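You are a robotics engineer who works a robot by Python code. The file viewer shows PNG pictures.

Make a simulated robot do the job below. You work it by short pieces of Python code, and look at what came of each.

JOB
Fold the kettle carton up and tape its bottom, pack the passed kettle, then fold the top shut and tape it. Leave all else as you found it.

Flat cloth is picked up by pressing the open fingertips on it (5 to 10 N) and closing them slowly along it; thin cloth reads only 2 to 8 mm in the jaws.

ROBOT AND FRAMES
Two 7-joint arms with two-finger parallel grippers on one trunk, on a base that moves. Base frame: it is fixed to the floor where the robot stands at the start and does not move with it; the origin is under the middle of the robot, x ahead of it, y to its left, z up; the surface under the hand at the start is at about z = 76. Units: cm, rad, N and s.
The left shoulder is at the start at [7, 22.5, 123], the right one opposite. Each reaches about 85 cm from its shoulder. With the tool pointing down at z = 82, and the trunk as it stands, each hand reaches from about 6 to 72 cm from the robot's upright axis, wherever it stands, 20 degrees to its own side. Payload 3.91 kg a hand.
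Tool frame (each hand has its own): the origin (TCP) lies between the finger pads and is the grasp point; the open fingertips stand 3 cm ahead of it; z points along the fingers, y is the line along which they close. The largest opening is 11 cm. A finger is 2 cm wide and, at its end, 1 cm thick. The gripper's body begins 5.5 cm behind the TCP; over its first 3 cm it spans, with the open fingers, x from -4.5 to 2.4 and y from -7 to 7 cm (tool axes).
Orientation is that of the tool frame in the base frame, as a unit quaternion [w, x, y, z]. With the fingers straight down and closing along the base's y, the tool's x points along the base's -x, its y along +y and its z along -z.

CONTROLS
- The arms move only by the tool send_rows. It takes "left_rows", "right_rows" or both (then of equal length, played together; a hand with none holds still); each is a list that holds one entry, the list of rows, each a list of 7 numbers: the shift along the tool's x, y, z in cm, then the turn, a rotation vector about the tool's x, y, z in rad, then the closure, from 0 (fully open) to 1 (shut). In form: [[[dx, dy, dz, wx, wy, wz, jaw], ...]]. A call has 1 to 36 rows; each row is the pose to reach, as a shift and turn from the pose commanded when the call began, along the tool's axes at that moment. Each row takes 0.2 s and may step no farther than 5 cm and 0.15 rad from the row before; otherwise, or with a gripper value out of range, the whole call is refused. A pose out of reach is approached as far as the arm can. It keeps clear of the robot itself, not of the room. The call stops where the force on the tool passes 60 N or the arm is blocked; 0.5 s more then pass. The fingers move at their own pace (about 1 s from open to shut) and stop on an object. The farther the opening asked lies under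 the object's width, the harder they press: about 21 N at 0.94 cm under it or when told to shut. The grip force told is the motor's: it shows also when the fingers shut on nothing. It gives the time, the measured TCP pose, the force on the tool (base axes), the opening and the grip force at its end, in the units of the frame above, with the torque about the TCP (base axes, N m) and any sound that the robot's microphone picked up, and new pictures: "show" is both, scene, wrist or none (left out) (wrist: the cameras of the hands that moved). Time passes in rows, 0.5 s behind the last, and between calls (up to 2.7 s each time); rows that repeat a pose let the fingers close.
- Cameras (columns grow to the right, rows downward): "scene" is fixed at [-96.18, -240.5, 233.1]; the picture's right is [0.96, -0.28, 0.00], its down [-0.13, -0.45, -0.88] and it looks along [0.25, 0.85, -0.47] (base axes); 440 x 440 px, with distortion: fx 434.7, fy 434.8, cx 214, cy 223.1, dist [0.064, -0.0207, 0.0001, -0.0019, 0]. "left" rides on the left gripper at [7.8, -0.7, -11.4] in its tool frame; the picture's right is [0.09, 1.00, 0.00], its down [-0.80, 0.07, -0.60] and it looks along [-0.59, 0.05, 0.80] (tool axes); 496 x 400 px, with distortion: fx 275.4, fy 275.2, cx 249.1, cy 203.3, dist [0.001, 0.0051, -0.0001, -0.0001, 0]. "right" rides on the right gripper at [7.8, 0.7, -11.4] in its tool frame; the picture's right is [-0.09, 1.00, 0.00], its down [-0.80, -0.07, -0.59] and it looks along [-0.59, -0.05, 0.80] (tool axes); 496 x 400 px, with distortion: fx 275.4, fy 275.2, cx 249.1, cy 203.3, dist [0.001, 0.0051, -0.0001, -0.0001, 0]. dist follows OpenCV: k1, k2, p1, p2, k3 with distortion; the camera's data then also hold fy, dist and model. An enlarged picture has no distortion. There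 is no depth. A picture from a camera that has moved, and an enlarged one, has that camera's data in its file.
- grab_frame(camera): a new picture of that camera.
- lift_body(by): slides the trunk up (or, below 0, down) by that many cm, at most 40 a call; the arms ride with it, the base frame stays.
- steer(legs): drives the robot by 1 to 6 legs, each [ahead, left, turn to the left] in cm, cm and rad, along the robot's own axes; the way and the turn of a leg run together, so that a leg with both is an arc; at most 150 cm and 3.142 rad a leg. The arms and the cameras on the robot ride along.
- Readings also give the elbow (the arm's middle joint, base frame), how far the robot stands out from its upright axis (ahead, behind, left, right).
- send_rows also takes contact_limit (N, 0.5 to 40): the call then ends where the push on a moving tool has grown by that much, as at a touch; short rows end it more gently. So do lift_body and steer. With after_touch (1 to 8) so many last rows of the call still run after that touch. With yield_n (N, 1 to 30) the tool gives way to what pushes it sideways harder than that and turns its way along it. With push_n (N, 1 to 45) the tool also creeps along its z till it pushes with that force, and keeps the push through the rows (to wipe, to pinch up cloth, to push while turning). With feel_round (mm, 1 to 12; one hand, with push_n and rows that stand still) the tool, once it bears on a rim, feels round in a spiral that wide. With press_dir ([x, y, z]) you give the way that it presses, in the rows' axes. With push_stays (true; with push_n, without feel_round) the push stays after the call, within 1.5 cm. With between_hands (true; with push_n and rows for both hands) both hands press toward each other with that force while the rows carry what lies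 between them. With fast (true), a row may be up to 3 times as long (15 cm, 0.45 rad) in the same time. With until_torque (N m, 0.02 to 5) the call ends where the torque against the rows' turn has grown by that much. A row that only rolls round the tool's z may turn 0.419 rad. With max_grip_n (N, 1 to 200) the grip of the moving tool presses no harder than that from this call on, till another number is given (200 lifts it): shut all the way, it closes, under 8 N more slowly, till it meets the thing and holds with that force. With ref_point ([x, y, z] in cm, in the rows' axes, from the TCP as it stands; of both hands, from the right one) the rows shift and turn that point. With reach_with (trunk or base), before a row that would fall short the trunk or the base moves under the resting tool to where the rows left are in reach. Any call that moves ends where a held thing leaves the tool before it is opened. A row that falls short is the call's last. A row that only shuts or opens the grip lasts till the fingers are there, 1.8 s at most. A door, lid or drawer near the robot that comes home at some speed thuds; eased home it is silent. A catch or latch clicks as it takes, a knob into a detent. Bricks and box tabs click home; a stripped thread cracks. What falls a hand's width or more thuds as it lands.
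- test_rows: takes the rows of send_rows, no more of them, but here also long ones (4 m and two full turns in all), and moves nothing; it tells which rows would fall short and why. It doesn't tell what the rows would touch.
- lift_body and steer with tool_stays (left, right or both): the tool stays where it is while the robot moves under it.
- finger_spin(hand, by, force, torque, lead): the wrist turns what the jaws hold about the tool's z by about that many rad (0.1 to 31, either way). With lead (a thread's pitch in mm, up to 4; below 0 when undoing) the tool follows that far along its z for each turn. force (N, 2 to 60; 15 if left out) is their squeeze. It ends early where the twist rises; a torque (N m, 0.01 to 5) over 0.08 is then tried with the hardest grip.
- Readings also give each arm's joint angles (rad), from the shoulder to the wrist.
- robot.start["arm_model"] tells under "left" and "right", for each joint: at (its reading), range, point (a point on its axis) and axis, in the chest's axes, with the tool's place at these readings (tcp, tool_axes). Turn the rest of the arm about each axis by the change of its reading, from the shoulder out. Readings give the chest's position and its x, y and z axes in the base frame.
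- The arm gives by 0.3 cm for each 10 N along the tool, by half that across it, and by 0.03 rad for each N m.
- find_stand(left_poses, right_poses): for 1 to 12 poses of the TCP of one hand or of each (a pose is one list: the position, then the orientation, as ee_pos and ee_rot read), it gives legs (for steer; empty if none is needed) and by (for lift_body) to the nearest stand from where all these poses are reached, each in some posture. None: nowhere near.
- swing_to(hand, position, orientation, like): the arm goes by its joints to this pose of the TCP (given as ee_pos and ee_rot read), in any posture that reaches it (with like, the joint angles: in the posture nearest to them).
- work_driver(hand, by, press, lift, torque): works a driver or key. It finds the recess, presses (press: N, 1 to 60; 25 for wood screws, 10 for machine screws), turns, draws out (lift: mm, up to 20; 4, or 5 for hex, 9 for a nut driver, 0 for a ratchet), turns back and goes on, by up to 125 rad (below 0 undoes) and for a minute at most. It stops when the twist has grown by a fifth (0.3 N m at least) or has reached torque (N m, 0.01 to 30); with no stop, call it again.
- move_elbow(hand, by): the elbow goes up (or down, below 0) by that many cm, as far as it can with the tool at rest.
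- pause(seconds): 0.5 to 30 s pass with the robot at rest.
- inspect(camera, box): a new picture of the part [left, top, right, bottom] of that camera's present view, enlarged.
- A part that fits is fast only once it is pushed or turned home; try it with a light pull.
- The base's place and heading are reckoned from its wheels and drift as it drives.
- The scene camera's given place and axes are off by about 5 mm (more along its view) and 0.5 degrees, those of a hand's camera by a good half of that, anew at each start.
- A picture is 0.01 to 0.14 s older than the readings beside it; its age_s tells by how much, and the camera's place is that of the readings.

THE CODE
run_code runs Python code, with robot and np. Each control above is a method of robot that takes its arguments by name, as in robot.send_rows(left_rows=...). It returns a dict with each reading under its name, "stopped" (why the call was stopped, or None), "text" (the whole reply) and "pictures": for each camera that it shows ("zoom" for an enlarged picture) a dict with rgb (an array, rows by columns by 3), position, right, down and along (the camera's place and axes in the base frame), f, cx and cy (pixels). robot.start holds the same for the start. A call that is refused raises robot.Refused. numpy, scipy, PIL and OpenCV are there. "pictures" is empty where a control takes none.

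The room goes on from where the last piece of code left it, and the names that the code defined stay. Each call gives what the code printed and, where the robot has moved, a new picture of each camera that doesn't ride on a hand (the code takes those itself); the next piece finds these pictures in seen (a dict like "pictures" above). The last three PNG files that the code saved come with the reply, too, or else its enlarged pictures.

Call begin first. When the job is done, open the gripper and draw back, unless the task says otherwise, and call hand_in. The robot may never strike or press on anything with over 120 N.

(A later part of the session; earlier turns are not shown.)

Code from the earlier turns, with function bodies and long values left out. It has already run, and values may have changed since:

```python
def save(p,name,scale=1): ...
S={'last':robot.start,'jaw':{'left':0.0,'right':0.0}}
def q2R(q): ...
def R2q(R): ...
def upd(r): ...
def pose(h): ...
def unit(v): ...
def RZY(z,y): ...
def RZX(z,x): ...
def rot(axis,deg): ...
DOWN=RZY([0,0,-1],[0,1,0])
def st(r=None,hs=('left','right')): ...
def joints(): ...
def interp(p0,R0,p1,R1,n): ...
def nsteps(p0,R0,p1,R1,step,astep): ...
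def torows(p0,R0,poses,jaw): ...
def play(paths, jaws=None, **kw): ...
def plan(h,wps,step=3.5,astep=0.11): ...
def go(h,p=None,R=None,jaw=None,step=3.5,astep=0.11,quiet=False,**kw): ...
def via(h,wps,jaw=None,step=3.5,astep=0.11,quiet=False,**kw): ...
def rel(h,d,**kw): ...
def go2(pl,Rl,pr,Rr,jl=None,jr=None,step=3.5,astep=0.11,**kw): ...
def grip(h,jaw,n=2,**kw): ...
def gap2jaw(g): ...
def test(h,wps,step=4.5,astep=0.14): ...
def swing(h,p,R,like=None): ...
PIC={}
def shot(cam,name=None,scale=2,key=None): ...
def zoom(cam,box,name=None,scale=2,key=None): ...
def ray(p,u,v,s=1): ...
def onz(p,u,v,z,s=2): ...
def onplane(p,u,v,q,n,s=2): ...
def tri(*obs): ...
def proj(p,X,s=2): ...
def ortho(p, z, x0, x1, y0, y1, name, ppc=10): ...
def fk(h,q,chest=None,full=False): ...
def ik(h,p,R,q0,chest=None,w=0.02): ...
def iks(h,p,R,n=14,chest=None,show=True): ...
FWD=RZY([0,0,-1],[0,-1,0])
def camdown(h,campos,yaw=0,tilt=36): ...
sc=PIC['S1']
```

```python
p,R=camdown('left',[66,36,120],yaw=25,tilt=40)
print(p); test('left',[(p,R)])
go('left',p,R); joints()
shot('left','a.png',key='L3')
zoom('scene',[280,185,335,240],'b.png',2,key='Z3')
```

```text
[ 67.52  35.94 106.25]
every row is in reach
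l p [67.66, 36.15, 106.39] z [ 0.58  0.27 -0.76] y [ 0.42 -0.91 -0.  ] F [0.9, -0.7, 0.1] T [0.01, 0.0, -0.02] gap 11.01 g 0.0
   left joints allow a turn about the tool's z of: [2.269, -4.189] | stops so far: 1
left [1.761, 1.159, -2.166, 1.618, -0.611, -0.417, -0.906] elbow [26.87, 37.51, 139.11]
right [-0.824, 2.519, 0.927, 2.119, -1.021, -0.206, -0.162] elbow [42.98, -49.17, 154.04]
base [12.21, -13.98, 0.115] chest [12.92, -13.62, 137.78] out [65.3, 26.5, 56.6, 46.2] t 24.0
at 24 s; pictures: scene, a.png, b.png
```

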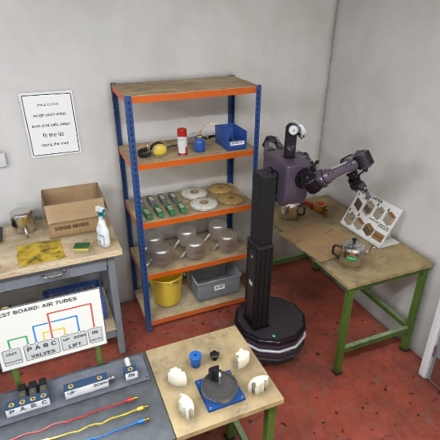

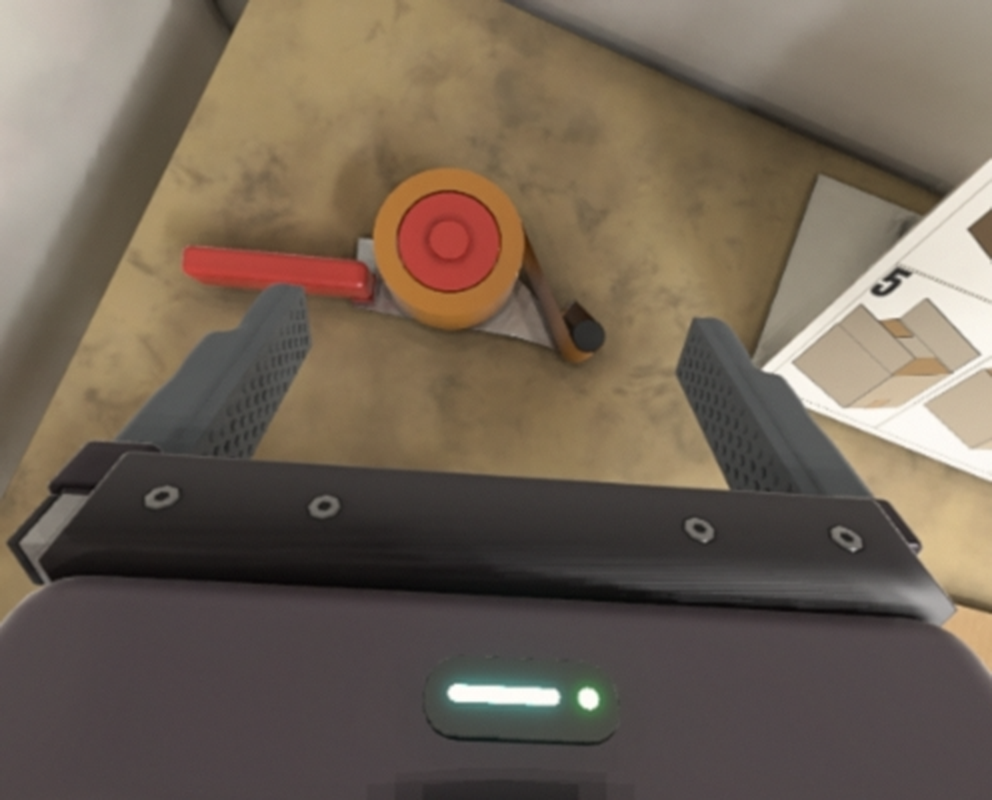

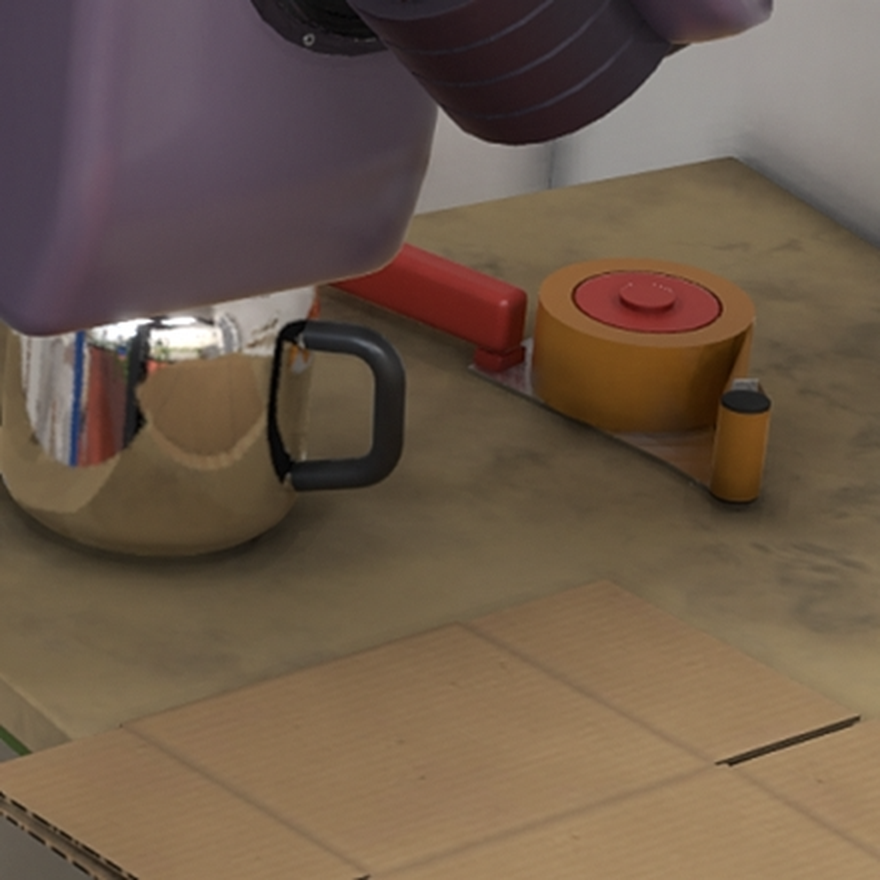

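```python
zoom('left',[80,40,320,230],'a.png',2,key='G1')
zoom('left',[240,115,320,195],'b.png',2,key='G2')
print(PIC['G1']['rgb'].shape,PIC['G2']['rgb'].shape)
ortho(PIC['L3'],76.3,55,100,15,70,'c.png',16)
```

```text
(394, 496, 3) (394, 496, 3)
at 24 s; pictures: a.png, b.png, c.png
```

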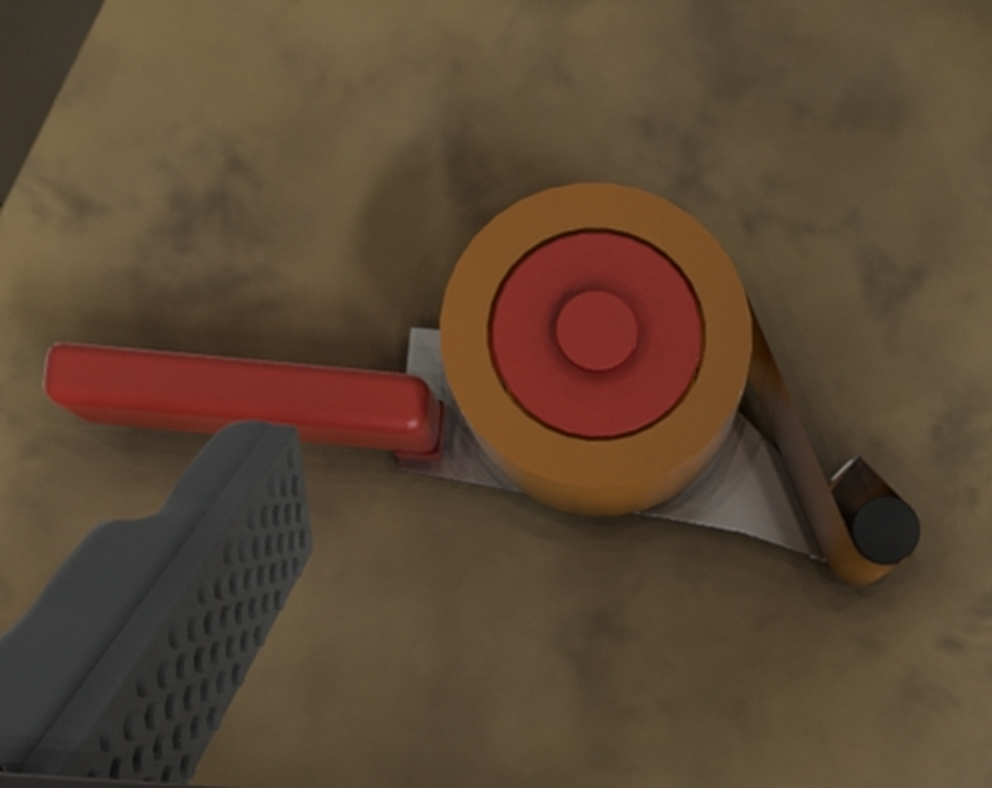

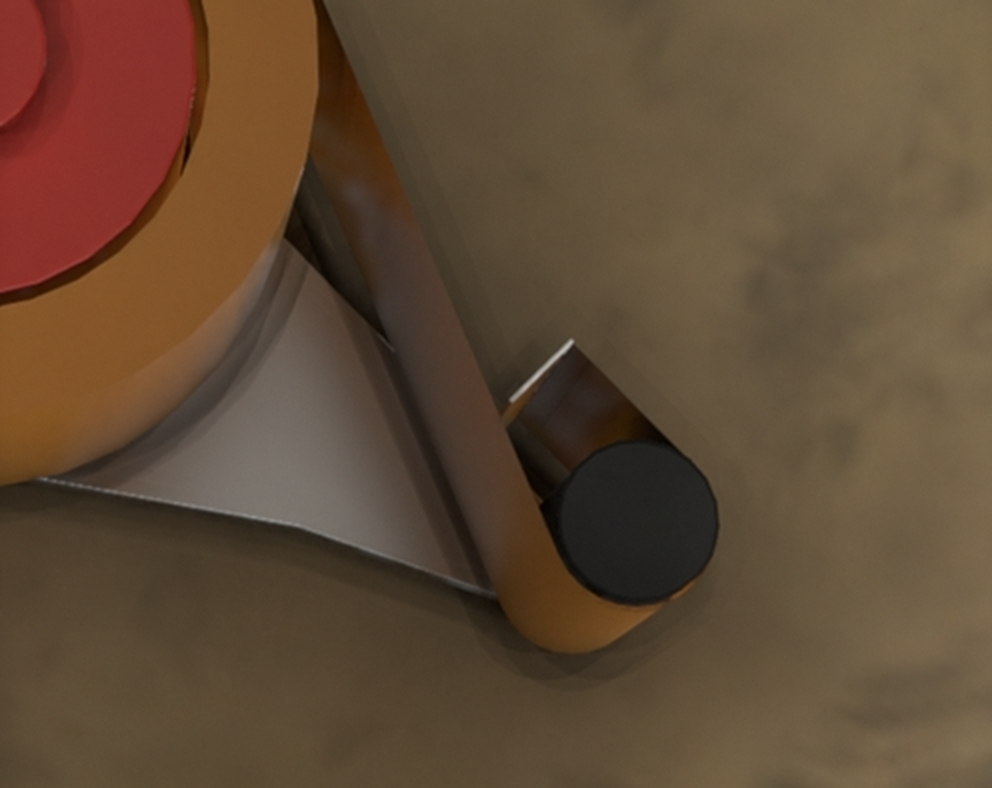

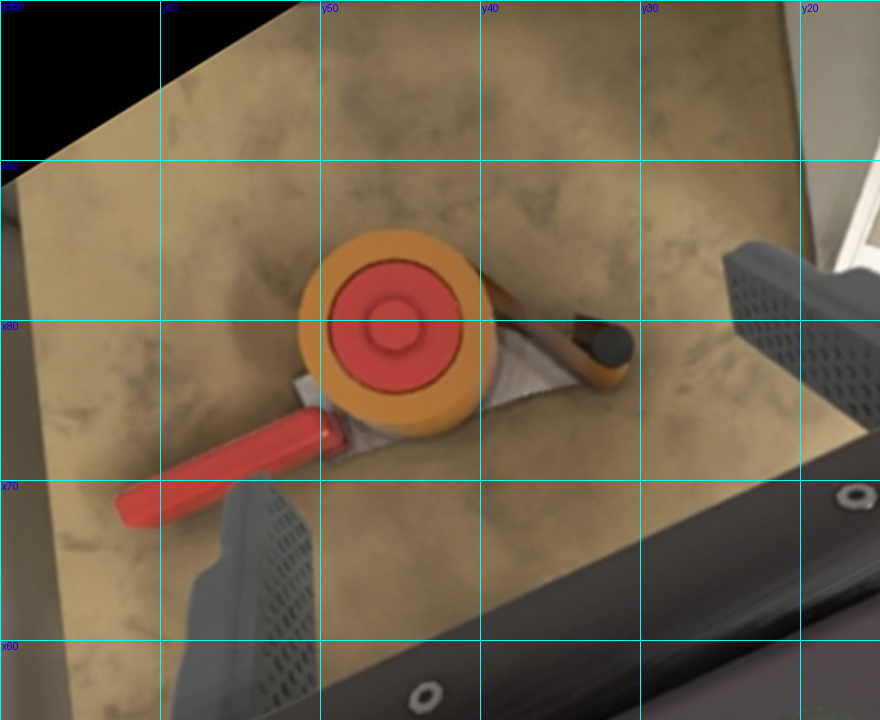

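```python
p,R=camdown('left',[73,30,106],yaw=25,tilt=36)
print(p); test('left',[(p,R)])
go('left',p,R); joints()
shot('left','a.png',key='L4')
uv=proj(PIC['L4'],[77,33,80],1)[0]; print(uv)
zoom('left',[uv[0]-45,uv[1]-45,uv[0]+45,uv[1]+45],'b.png',2,key='G3')
```

```text
[73.65 29.53 92.19]
every row is in reach
l p [73.77, 29.36, 92.11] z [ 0.53  0.25 -0.81] y [ 0.42 -0.91  0.  ] F [-0.4, 0.4, 0.8] T [0.03, 0.02, 0.01] gap 11.01 g 0.0
   left joints allow a turn about the tool's z of: [2.443, -6.283] | stops so far: 1
left [1.375, 0.696, -2.114, 1.133, -0.463, -0.342, -0.777] elbow [37.84, 30.16, 132.19]
right [-0.824, 2.52, 0.927, 2.121, -1.023, -0.206, -0.161] elbow [43.22, -49.11, 153.88]
base [12.21, -13.98, 0.115] chest [12.93, -13.64, 137.75] out [70.5, 26.5, 48.1, 46.3] t 26.3
[222.86 146.32]
at 26 s; pictures: scene, a.png, b.png
```

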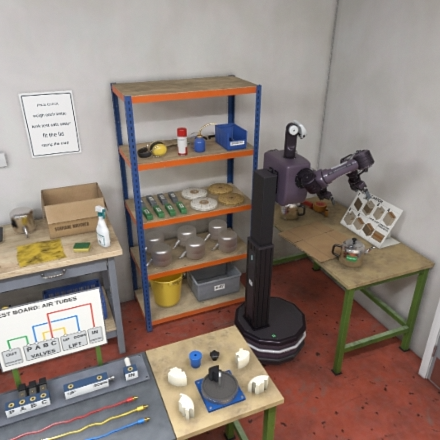

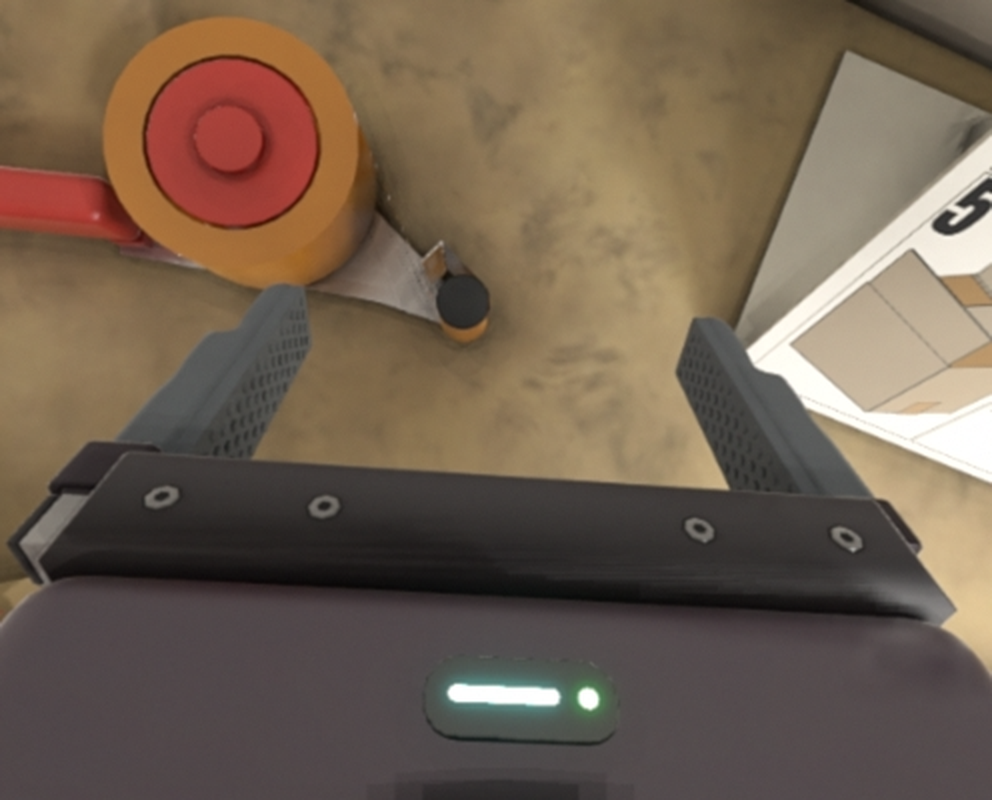

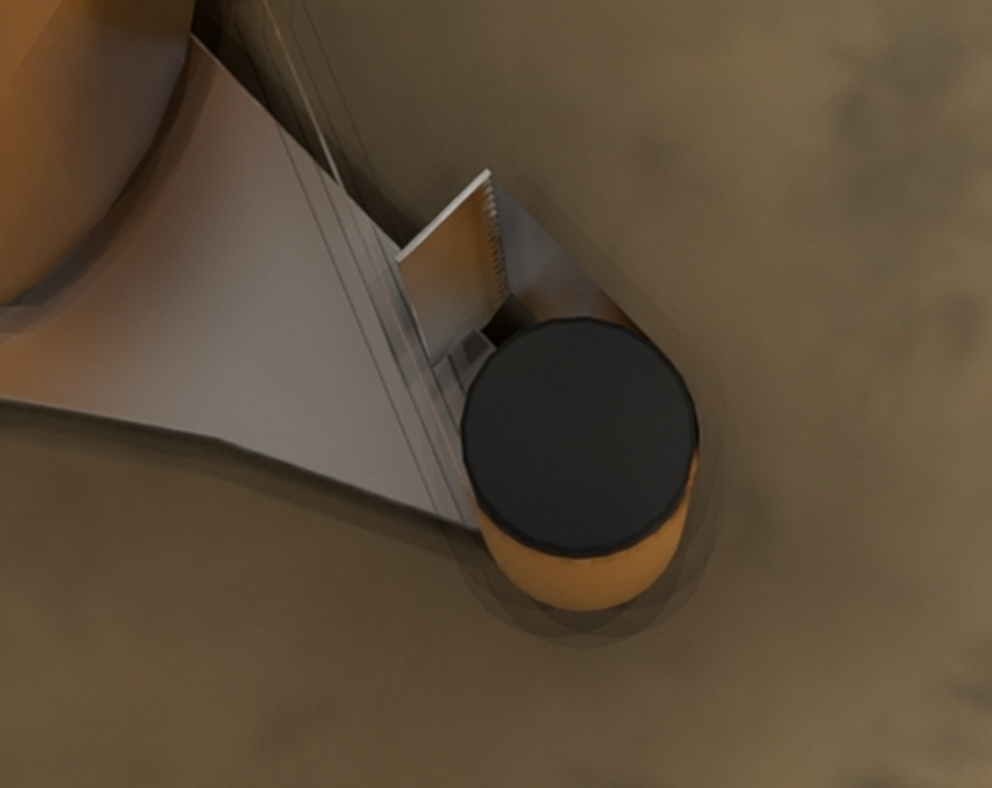

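```python
G1,G2,G3,L3,L4=[PIC[k] for k in('G1','G2','G3','L3','L4')]
print('roller top',tri((G2,638,522,2),(G3,580,437,2)))
print('blade tip',tri((G2,572,341,2),(G3,488,171,2)))
print('blade root',tri((G2,512,400,2),(G3,398,260,2)))
print('roll top',tri((G1,597,333,2),(L4,232,141,2)))
rel('left',[0,0,10],quiet=True)
p,R=camdown('left',[66,50,113],yaw=25,tilt=36)
test('left',[(p,R)])
print(iks('left',p,R,n=6))
```

```text
roller top (array([76.97, 32.05, 81.02]), np.float64(0.10643416132429084))
blade tip (array([78.91, 34.2 , 80.86]), np.float64(0.09072902794122491))
blade root (array([77.64, 34.55, 80.97]), np.float64(0.10868538252811469))
roll top (array([78.11, 44.27, 80.96]), np.float64(0.07060969857705048))
every row is in reach
left [ 0.89  1.1  -1.14  1.04 -0.62 -0.22 -1.53] margin 0.84 elbow [ 25.99  36.72 129.45]
left [ 0.62  1.   -0.61  1.01 -0.71 -0.38 -1.79] margin 0.76 elbow [ 25.03  35.3  125.3 ]
left [ 0.46  0.83 -0.16  1.01 -0.74 -0.58 -2.1 ] margin 0.73 elbow [ 24.91  32.64 120.99]
[(array([ 0.89,  1.1 , -1.14,  1.04, -0.62, -0.22, -1.53]), np.float64(0.8432253215124658), array([ 25.99,  36.72, 129.45])), (array([ 0.62,  1.  , -0.61,  1.01, -0.71, -0.38, -1.79]), np.float64(0.760013396742941), array([ 25.03,  35.3 , 125.3 ])), (array([ 0.46,  0.83, -0.16,  1.01, -0.74, -0.58, -2.1 ]), np.float64(0.7287445240578942), array([ 24.91,  32.64, 120.99]))]
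at 28 s; pictures: scene
```

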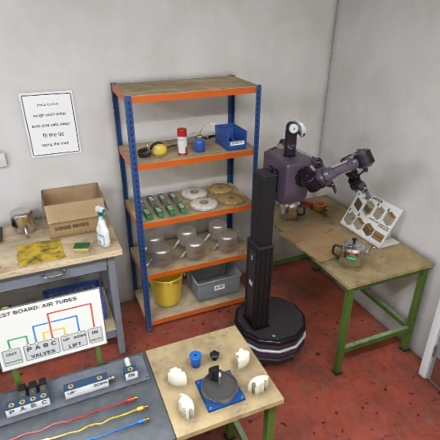

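```python
p,R=camdown('left',[66,50,115],yaw=25,tilt=36)
go('left',p,R); joints()
shot('left','a.png',key='L5')
uv=proj(PIC['L5'],[71,53,79],1)[0]; print(uv)
zoom('left',[uv[0]-75,uv[1]-60,uv[0]+75,uv[1]+60],'b.png',2,key='G4')
```

```text
l p [66.84, 49.52, 100.97] z [ 0.53  0.25 -0.81] y [ 0.42 -0.91  0.  ] F [-0.4, -0.1, 0.1] T [0.0, 0.01, 0.01] gap 11.01 g 0.0
   left joints allow a turn about the tool's z of: [2.094, -6.283] | stops so far: 1
left [1.541, 1.121, -2.131, 1.141, -0.443, -0.051, -1.112] elbow [27.94, 37.11, 137.06]
right [-0.841, 2.522, 0.916, 2.119, -1.009, -0.227, -0.162] elbow [43.42, -49.23, 154.4]
base [12.21, -13.98, 0.115] chest [12.84, -13.59, 138.5] out [66.0, 26.5, 63.5, 46.1] t 30.1
[231.85 157.03]
at 30 s; pictures: scene, a.png, b.png
```

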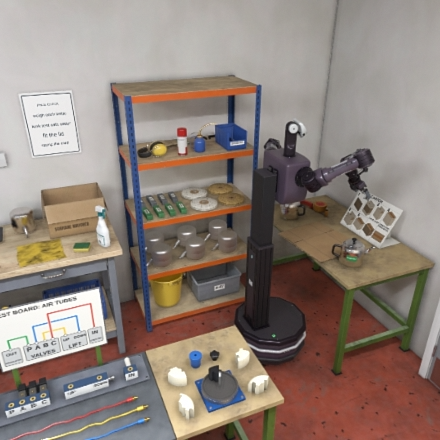

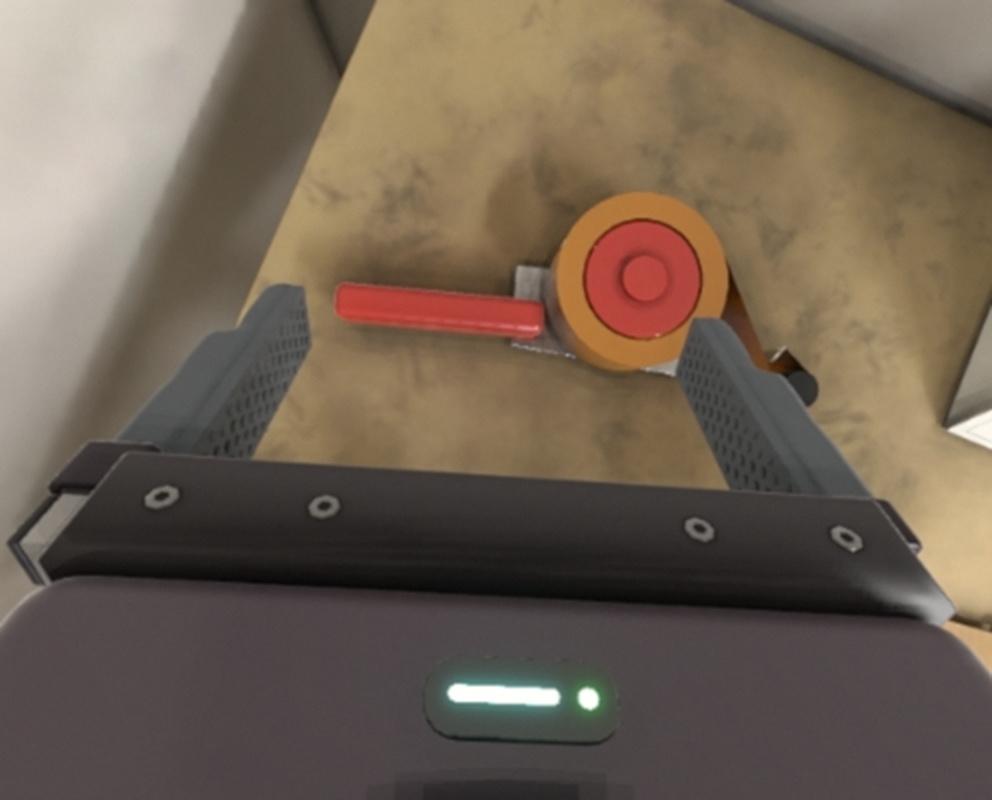

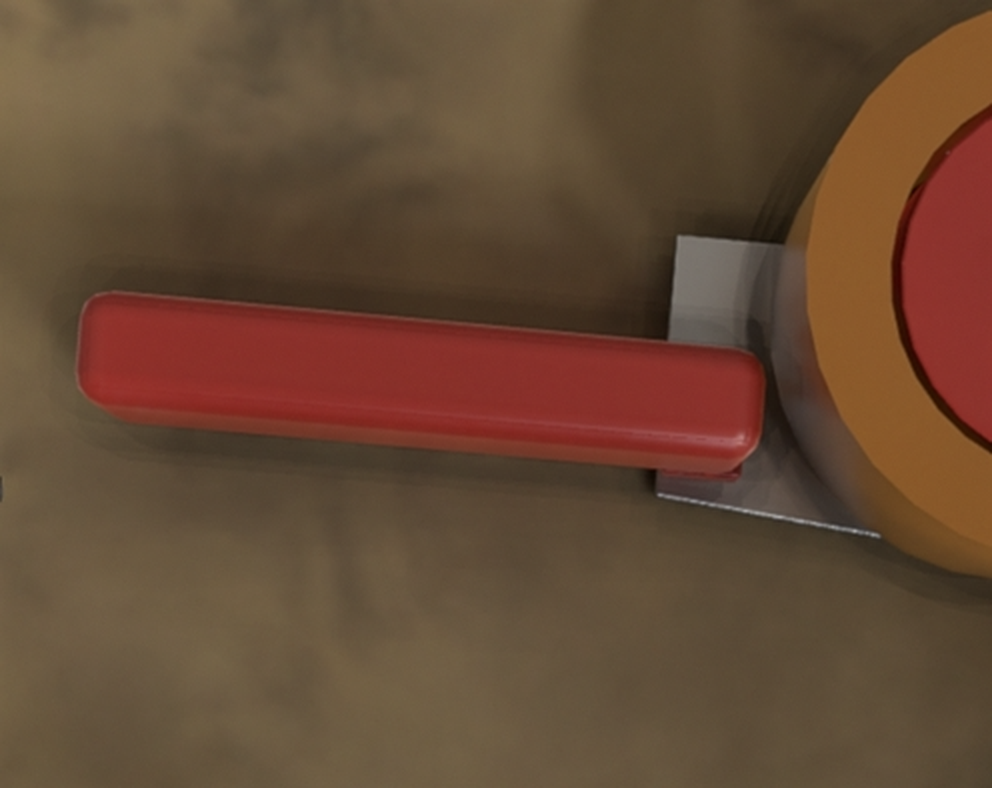

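```python
G4,L5=PIC['G4'],PIC['L5']
print('plate corner a',tri((G1,411,328,2),(G4,678,236,2)))
print('plate corner b',tri((G1,395,467,2),(G4,656,494,2)))
print('handle end top',tri((G1,47,368,2),(G4,80,343,2)))
print('handle root top',tri((G1,432,402,2),(G4,762,402,2)))
for uv in [(100,294),(95,398),(745,352),(742,448)]: print(onz(G4,*uv,79.7))
print('roll',tri((G1,597,331,2),(L5,645,277,2),(L4,228,138,2)))
print('roll r',np.linalg.norm(onz(G1,441,338,80.9)-onz(G1,752,338,80.9))/2,'roller r',np.linalg.norm(onz(G3,462,437,81)-onz(G3,698,437,81))/2)
p,R=camdown('left',[50,25,122],yaw=50,tilt=50)
test('left',[(p,R)])
via('left',[([64,44,110],None),(p,R)]); joints()
shot('left','a.png',key='L6')
```

```text
plate corner a (array([76.22, 51.62, 76.19]), np.float64(0.001068797819790456))
plate corner b (array([71.13, 49.34, 76.49]), np.float64(0.006514897923423725))
handle end top (array([67.8 , 60.31, 80.09]), np.float64(0.045189328933093686))
handle root top (array([73.41, 48.46, 79.49]), np.float64(0.07076347336894324))
[68.78 60.55 79.7 ]
[67.   59.67 79.7 ]
[73.98 49.23 79.7 ]
[72.32 48.37 79.7 ]
roll (array([78.1 , 44.24, 81.39]), np.float64(0.11806253302880947))
roll r 5.417230793797084 roller r 1.2119765914517984
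every row is in reach
l p [64.17, 44.73, 109.01] z [ 0.53  0.25 -0.81] y [ 0.42 -0.91  0.  ] F [-1.4, 0.2, 0.4] T [-0.01, 0.02, 0.04] gap 11.01 g 0.1
  STOPPED: stopped in row 5 (left hand): the arm was blocked (upper arm on something outside); the commanded pose is now the measured one
   left joints allow a turn about the tool's z of: [1.92, -4.189] | the left upper arm leant on something, up to 18 N | stops so far: 2 | stopped in row 5 (left hand): the arm was blocked (upper arm on something outside); the commanded pose is now the measured one
left [1.756, 1.328, -2.054, 1.51, -0.703, -0.234, -1.121] elbow [22.0, 39.15, 139.47]
right [-0.841, 2.524, 0.918, 2.121, -1.011, -0.227, -0.161] elbow [43.44, -49.27, 154.42]
base [12.22, -13.98, 0.115] chest [13.07, -13.64, 138.44] out [62.9, 26.5, 59.0, 46.2] t 31.5
at 32 s; pictures: scene, a.png
```

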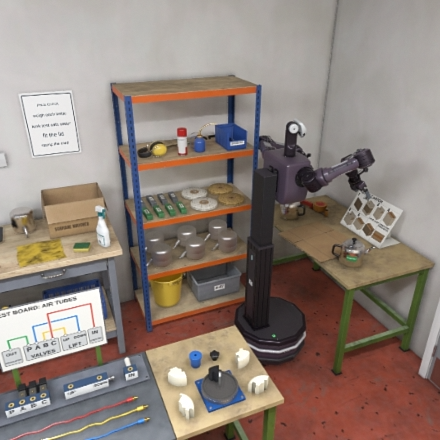

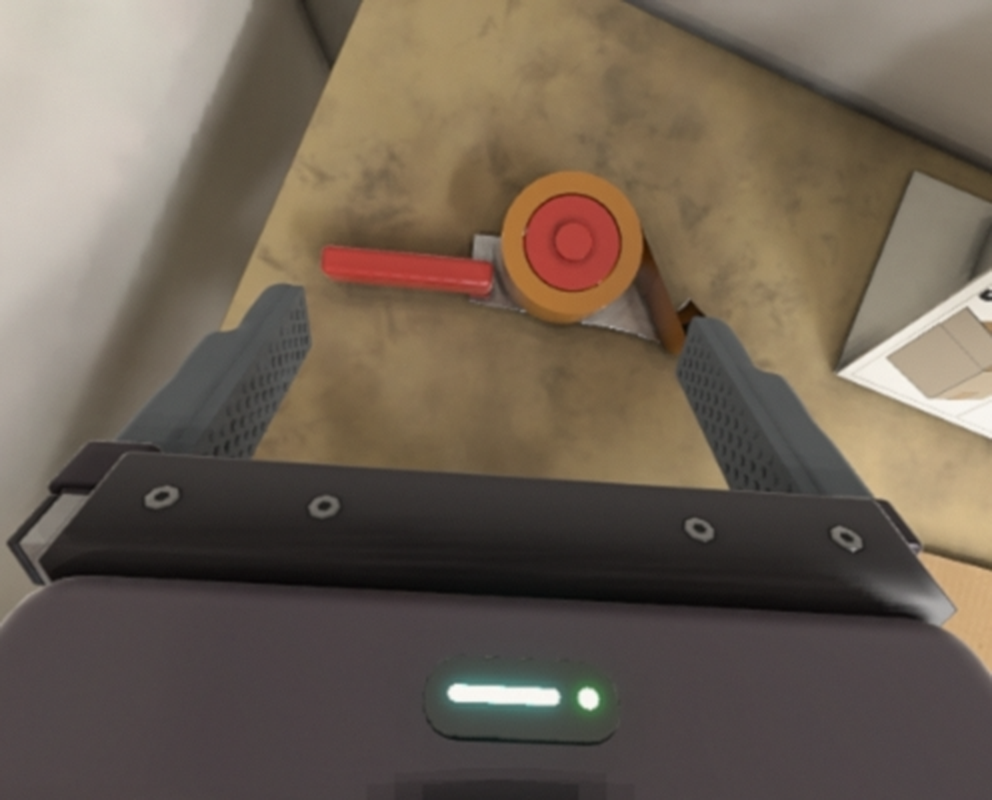

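```python
r=upd(robot.steer(legs=[[4,-4,0]])); joints()
POST=np.array([15.5,35.0])
def shoulder(h):
    c=np.array(S['last']['chest position']); C=np.array(S['last']['chest axes']).T
    return c+C@np.array([6.55,22.5 if h=='left' else -22.5,0])
def postdist(el=None):
    s=shoulder('left')[:2]; e=np.array(S['last']['left_elbow'] if el is None else el)[:2]
    t=np.clip((POST-s)@(e-s)/((e-s)@(e-s)),0,1); return np.linalg.norm(s+t*(e-s)-POST)
print(postdist())
go('left',[66,22,112]); joints(); print(postdist())
```

```text
left [1.754, 1.323, -2.054, 1.508, -0.705, -0.236, -1.117] elbow [26.96, 34.83, 138.93]
right [-0.843, 2.52, 0.916, 2.117, -1.007, -0.227, -0.164] elbow [47.8, -52.66, 154.22]
base [17.07, -17.39, 0.12] chest [17.83, -17.42, 138.46] out [63.2, 26.5, 58.7, 46.5] t 33.1
11.308338653224034
l p [65.66, 22.19, 112.22] z [ 0.54  0.25 -0.81] y [ 0.42 -0.91  0.  ] F [-0.5, 0.1, 0.3] T [-0.03, 0.0, -0.02] gap 11.01 g 0.0
   left joints allow a turn about the tool's z of: [2.443, -3.665] | stops so far: 2
left [1.756, 1.22, -1.93, 2.007, -1.042, -0.572, -0.579] elbow [30.04, 34.38, 140.62]
right [-0.852, 2.525, 0.911, 2.115, -1.002, -0.237, -0.166] elbow [47.99, -52.49, 154.88]
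base [17.03, -17.37, 0.122] chest [17.33, -17.31, 138.83] out [57.6, 26.5, 57.4, 46.2] t 35.2
14.072403724054224
at 35 s; pictures: scene
```

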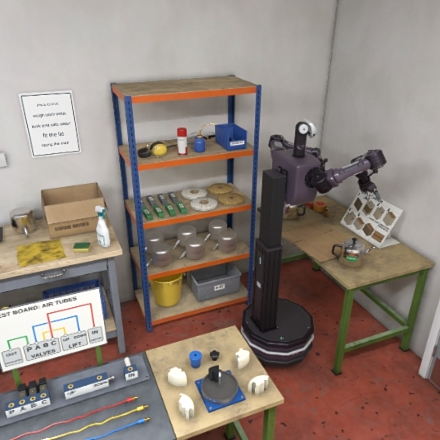

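```python
SHF=(np.array([15.5,35.0]),np.array([-71.,24.]),np.array([11.,72.]))
def segd(p,a,b):
    t=np.clip((p-a)@(b-a)/((b-a)@(b-a)),0,1); return np.linalg.norm(a+t*(b-a)-p)
def postdist(el=None):
    s=shoulder('left')[:2]; e=np.array(S['last']['left_elbow'] if el is None else el)[:2]
    return min(min(segd(s+t*(e-s),SHF[0],SHF[1]),segd(s+t*(e-s),SHF[0],SHF[2])) for t in np.linspace(0.3,1,8))
def play(paths,jaws=None,guard=True,**kw):
    n=len(next(iter(paths.values()))); i=0; jaws=jaws or {}
    while i<n:
        m=min(36,n-i); d0=postdist()
        risk=guard and 'left' in paths and min(segd(shoulder('left')[:2],SHF[0],SHF[1]),segd(shoulder('left')[:2],SHF[0],SHF[2]))<39
        if risk:
            # limit the way per call so the elbow can't cover the distance
            p0,R0=pose('left'); acc=0; k=0
            for p,R in paths['left'][i:i+m]:
                acc+=np.linalg.norm(p-p0)+20*np.linalg.norm(R[:,2]-R0[:,2]); p0,R0=p,R; k+=1
                if acc>max(3,(d0-8)*1.2): break
            m=k
        a={}
        for h,P in paths.items():
            if jaws.get(h) is not None: S['jaw'][h]=jaws[h]
            p0,R0=pose(h); a[h+'_rows']=[torows(p0,R0,P[i:i+m],S['jaw'][h])]
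        r=upd(robot.send_rows(**a,**kw))
        if r['stopped'] or 'out of reach' in r['text']: break
        if risk and postdist()<10.5 and postdist()<d0-0.2:
            print('GUARD: elbow near the shelf',postdist()); r['stopped']='guard'; break
        i+=m
    return r
zoom('scene',[292,222,342,272],'a.png',2)
p,R=camdown('right',[56,-33,115],yaw=0,tilt=36)
go('right',p,R); joints()
shot('right','b.png',key='K1')
```

```text
r p [58.58, -31.49, 104.39] z [ 0.59  0.02 -0.81] y [ 0.02 -1.   -0.  ] F [-0.6, -0.9, 0.2] T [-0.01, 0.02, 0.03] gap 11.0 g 0.0
   right hand out of reach, approached as far as the arm can: row 7 (row 7: joint 1, 2 at its end (1 is at the shoulder); short by 0.7 cm and 0.0 rad) | right joints allow a turn about the tool's z of: [2.967, -2.967] | stops so far: 2
left [1.796, 1.213, -1.963, 2.007, -1.047, -0.56, -0.569] elbow [29.97, 34.37, 140.42]
right [-1.155, 2.552, 0.588, 2.367, -0.815, -0.855, 0.047] elbow [52.32, -52.05, 147.53]
base [17.03, -17.37, 0.122] chest [17.42, -17.24, 138.41] out [57.6, 26.5, 57.4, 45.9] t 37.7
at 38 s; pictures: scene, a.png, b.png
```

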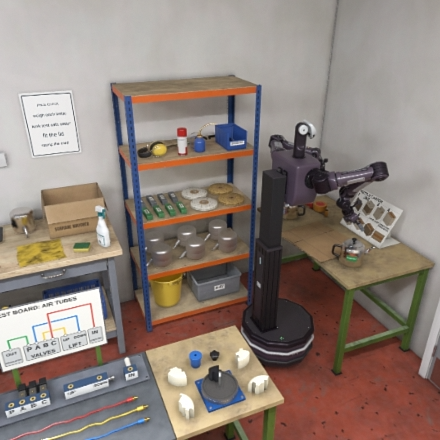

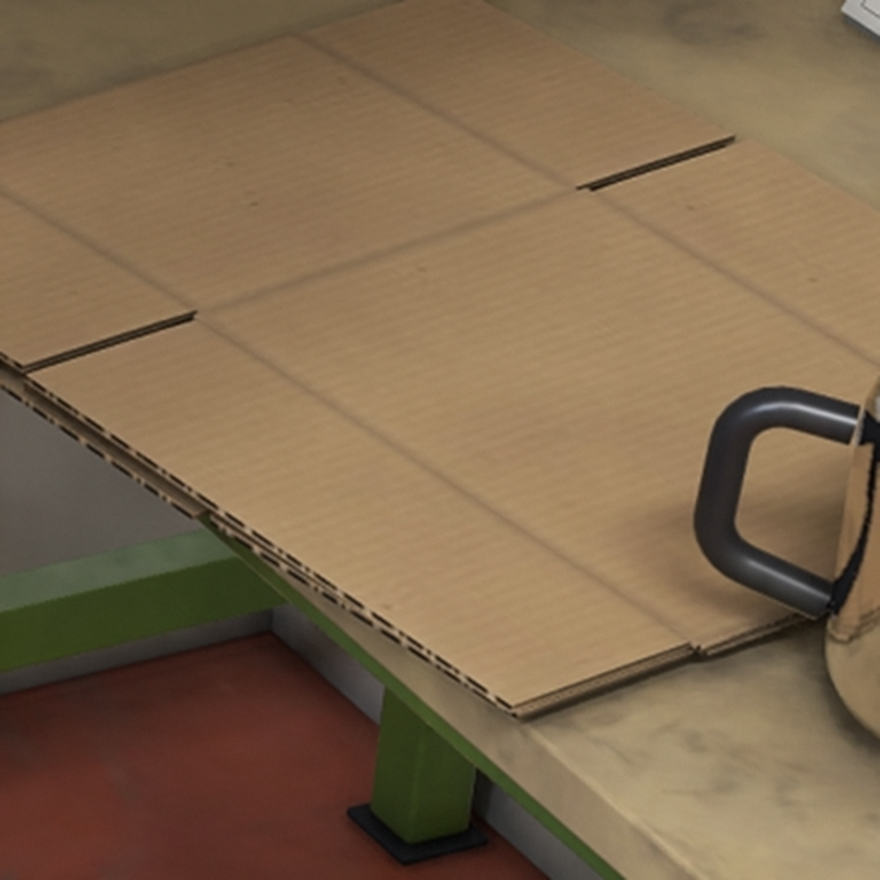

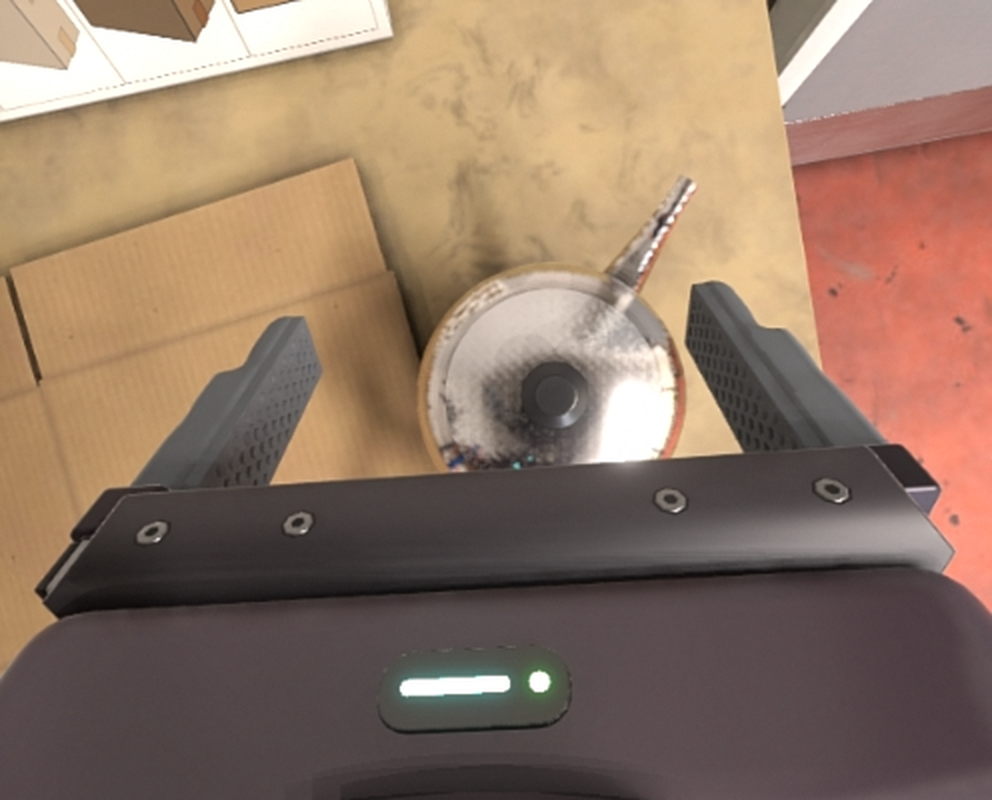

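```python
K1,R1,R2=PIC['K1'],PIC['R1'],PIC['R2']
print('knob',tri((K1,555,396,2),(R2,766,301,2),(R1,500,358,2)))
print('spout',tri((K1,688,180,2),(R2,831,172,2),(R1,429,432,2)))
print('body r',np.linalg.norm(onz(K1,418,385,84)-onz(K1,687,385,84))/2)
print('card',onz(K1,393,37,76),onz(R2,577,72,76),onz(R2,197,159,76))
print('kettle2 knob',onz(PIC['L1'],876,299,92))
R=rot([0,0,1],7)@rot([0,1,0],-75)@FWD
p=np.array([66,-12,112.]); test('right',[(p,R)])
go('right',p,R); joints()
shot('right','a.png',key='C1')
```

```text
knob (array([ 58.39, -33.14,  93.11]), np.float64(0.22838957554603082))
spout (array([ 68.77, -40.42,  89.96]), np.float64(0.3624834576735764))
body r 8.295315208934625
card [ 86.88 -22.98  76.  ] [ 86.38 -22.75  76.  ] [81.14 19.09 76.  ]
kettle2 knob [49.27 42.06 92.  ]
right hand would fall short: row 1 (row 1: joint 1, 2 at its end (1 is at the shoulder); short by 21.7 cm and 0.663 rad; another posture of the arm reaches the last pose; with reach_with the robot looks for a place from which the rows are in reach)
r p [58.83, -31.07, 104.63] z [ 0.6   0.02 -0.8 ] y [ 0.02 -1.   -0.01] F [-0.5, 0.1, 0.2] T [-0.01, 0.0, 0.01] gap 11.0 g 0.0
   right hand out of reach, approached as far as the arm can: row 1 (row 1: joint 1, 2 at its end (1 is at the shoulder); short by 2.7 cm and 0.087 rad) | right joints allow a turn about the tool's z of: [2.967, -2.967] | stops so far: 2
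left [1.796, 1.213, -1.963, 2.007, -1.047, -0.56, -0.569] elbow [29.97, 34.37, 140.42]
right [-1.155, 2.557, 0.597, 2.363, -0.82, -0.857, 0.056] elbow [52.16, -51.59, 147.37]
base [17.03, -17.37, 0.122] chest [17.43, -17.22, 138.41] out [57.6, 26.5, 57.4, 45.7] t 38.1
at 38 s; pictures: scene, a.png
```

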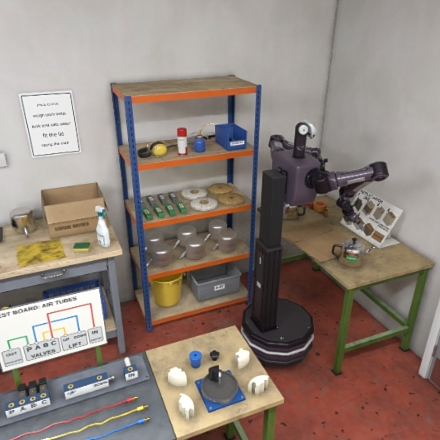

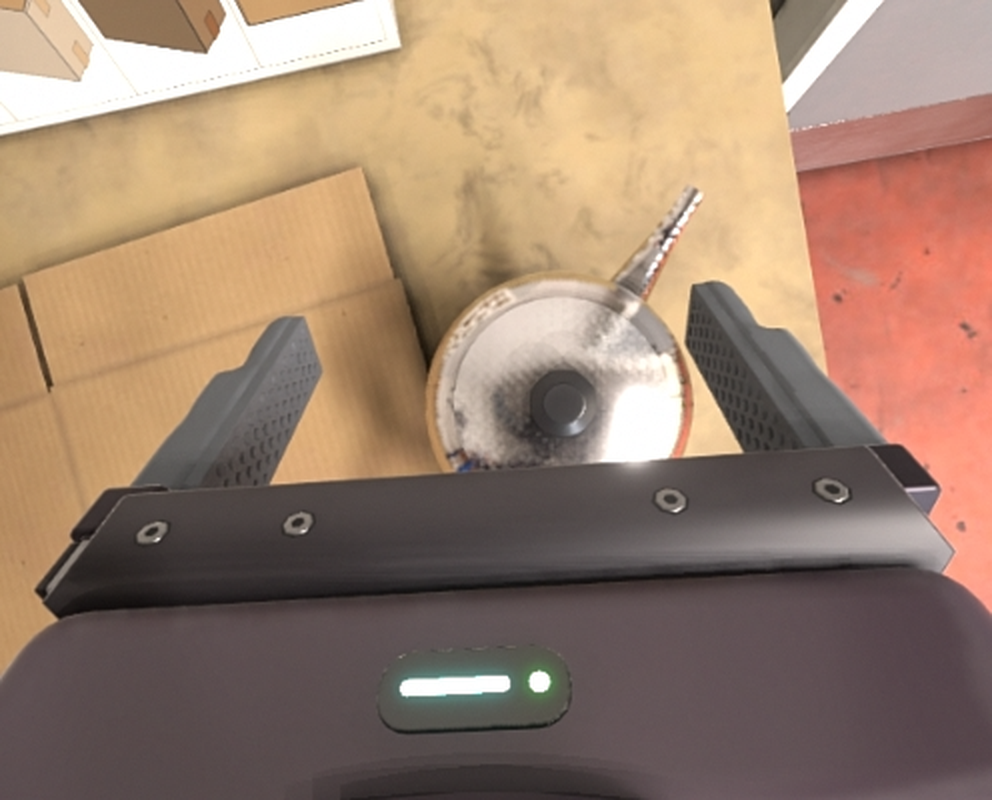

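```python
R=rot([0,0,1],7)@rot([0,1,0],-50)@FWD
p=np.array([72,-25,118.])
q,e=ik('right',p,R,np.array([1.76,1.0,-1.93,2.0,-1.04,-0.57,-0.58])); print(q,e)
swing('right',p,R,like=q); joints()
R=rot([0,0,1],7)@rot([0,1,0],-70)@FWD
go('right',[74,-8,104],R); joints()
shot('right','a.png',key='C1')
```

```text
[ 1.72  0.82 -1.78  2.13 -1.13 -0.8  -0.4 ] 0.001980711185996488
r p [71.96, -24.97, 117.93] z [ 0.76  0.1  -0.65] y [ 0.12 -0.99 -0.  ] F [0.4, -0.5, 0.2] T [0.0, 0.04, 0.01] gap 11.0 g 0.0
   stops so far: 2
left [1.805, 1.213, -1.977, 2.007, -1.038, -0.56, -0.569] elbow [30.0, 34.61, 140.64]
right [1.662, 0.827, -1.712, 2.135, -1.162, -0.819, -0.408] elbow [50.2, -57.03, 140.04]
base [17.03, -17.37, 0.122] chest [17.41, -17.29, 138.62] out [57.6, 26.5, 57.4, 49.9] t 44.2
r p [74.26, -8.05, 103.83] z [ 0.93  0.11 -0.34] y [ 0.12 -0.99  0.  ] F [0.5, -0.8, 0.5] T [0.01, 0.03, 0.02] gap 11.0 g 0.1
   right joints allow a turn about the tool's z of: [6.109, -3.491] | stops so far: 2
left [1.81, 1.211, -1.974, 2.011, -1.051, -0.557, -0.562] elbow [30.09, 34.37, 140.56]
right [1.463, 0.101, -2.175, 1.552, -0.525, -1.299, -0.456] elbow [56.41, -36.6, 133.72]
base [17.03, -17.37, 0.122] chest [17.54, -17.12, 138.27] out [61.1, 26.5, 57.6, 30.7] t 46.6
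at 47 s; pictures: scene, a.png
```

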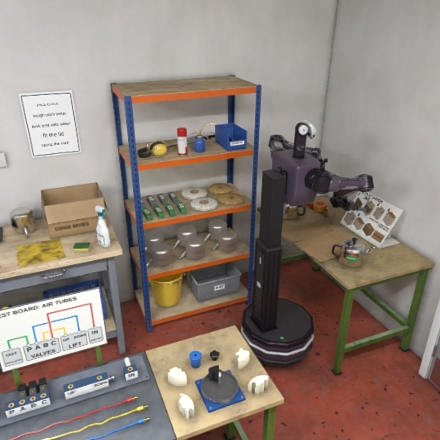

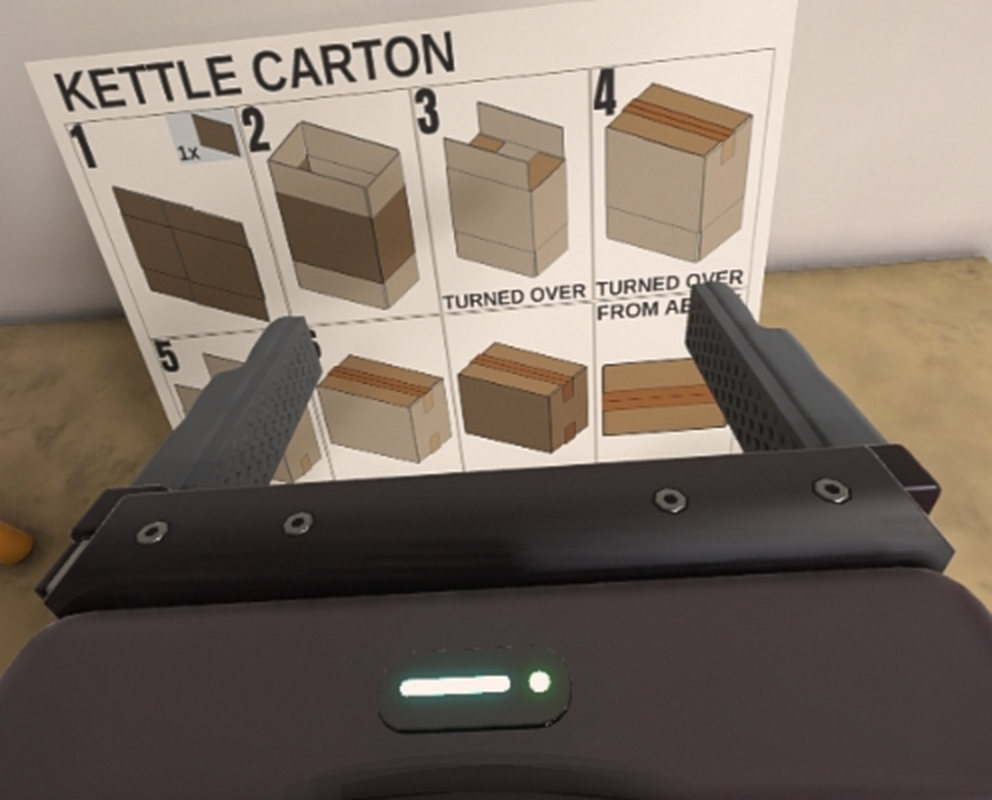

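```python
go('right',[66,-38,112],rot([0,0,1],7)@rot([0,1,0],-40)@FWD)
go('left',[66,-2,112],rot([0,0,1],0)@rot([0,1,0],-40)@FWD); joints(); print(postdist())
r=upd(robot.steer(legs=[[-1,-10,0]])); joints(); print(postdist())
```

```text
r p [66.0, -38.11, 112.01] z [ 0.64  0.08 -0.77] y [ 0.13 -0.99  0.  ] F [-0.1, -1.4, -0.8] T [0.04, -0.11, 0.02] gap 11.0 g 0.1
   right joints allow a turn about the tool's z of: [3.84, -2.094] | stops so far: 2
l p [65.88, -2.03, 112.12] z [ 0.64 -0.   -0.77] y [ 0.01 -1.    0.01] F [0.2, 0.6, 0.0] T [0.01, 0.01, -0.04] gap 11.01 g 0.1
   left joints allow a turn about the tool's z of: [2.967, -3.491] | stops so far: 2
left [1.749, 0.672, -1.885, 2.114, -1.108, -0.654, -0.333] elbow [43.55, 25.72, 140.97]
right [2.025, 1.354, -2.225, 2.349, -0.871, -0.621, -0.801] elbow [37.44, -66.94, 139.71]
base [17.03, -17.37, 0.122] chest [17.46, -17.39, 137.18] out [53.8, 26.5, 46.8, 58.8] t 55.0
25.65921697864592
left [1.749, 0.668, -1.887, 2.114, -1.11, -0.658, -0.333] elbow [43.73, 15.42, 141.06]
right [2.025, 1.354, -2.225, 2.347, -0.871, -0.621, -0.801] elbow [37.62, -77.22, 139.8]
base [16.87, -28.02, 0.118] chest [17.58, -27.93, 137.26] out [53.8, 26.5, 46.5, 59.0] t 56.8
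33.50280264440089
at 57 s; pictures: scene
```

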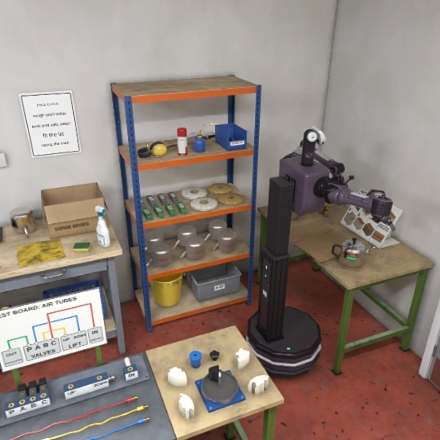

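```python
def driveto(x,y,th,**kw):
    bx,by,bt=S['last']['robot x, y, heading']
    d=np.array([x-bx,y-by]); dt=th-bt; m=bt+dt/2
    k=1 if abs(dt)<1e-3 else (dt/2)/np.sin(dt/2)
    a=(d@[np.cos(m),np.sin(m)])*k; l=(d@[-np.sin(m),np.cos(m)])*k
    r=upd(robot.steer(legs=[[float(a),float(l),float(dt)]],**kw)); print('base',r['robot x, y, heading'],r['stopped'],'post',round(postdist(),1)); return r
driveto(-14,-24,0.118)
st()
A=rot([0,0,1],13.8); ca=A[:,0]; cb=A[:,1]
for sgn in(1,-1):
    R=RZY(ca,[0,0,sgn]); print('cam side',R[:,0])
    c=(np.array([-13.5,-24,118.]),np.array(S['last']['chest axes']).T)
    iks('left',[30,-6,76.3],R,chest=c)
```

```text
base [-14.67, -23.39, 0.113] None post 14.9
l p [33.88, -8.14, 112.17] z [ 0.64  0.   -0.76] y [ 0. -1.  0.] F [-0.1, -0.5, 0.8] T [0.01, 0.01, -0.03] gap 11.01 g 0.1
r p [33.86, -44.35, 112.18] z [ 0.64  0.08 -0.77] y [ 0.13 -0.99 -0.  ] F [0.1, -0.2, 0.2] T [-0.01, 0.03, 0.01] gap 11.0 g 0.1
   stops so far: 2
cam side [-0.24  0.97  0.  ]
left [-0.28  0.18 -0.7   1.58  0.88  0.25 -1.35] margin 0.59 elbow [-16.9    2.67  89.03]
cam side [ 0.24 -0.97  0.  ]
left [-0.31  0.16 -0.66  1.59  0.83  0.27  1.76] margin 0.56 elbow [-17.48   1.88  89.1 ]
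left [ 1.16  0.2  -2.43  1.58 -0.85 -1.99 -1.37] margin 0.02 elbow [ 16.25   7.13 104.92]
at 59 s; pictures: scene
```

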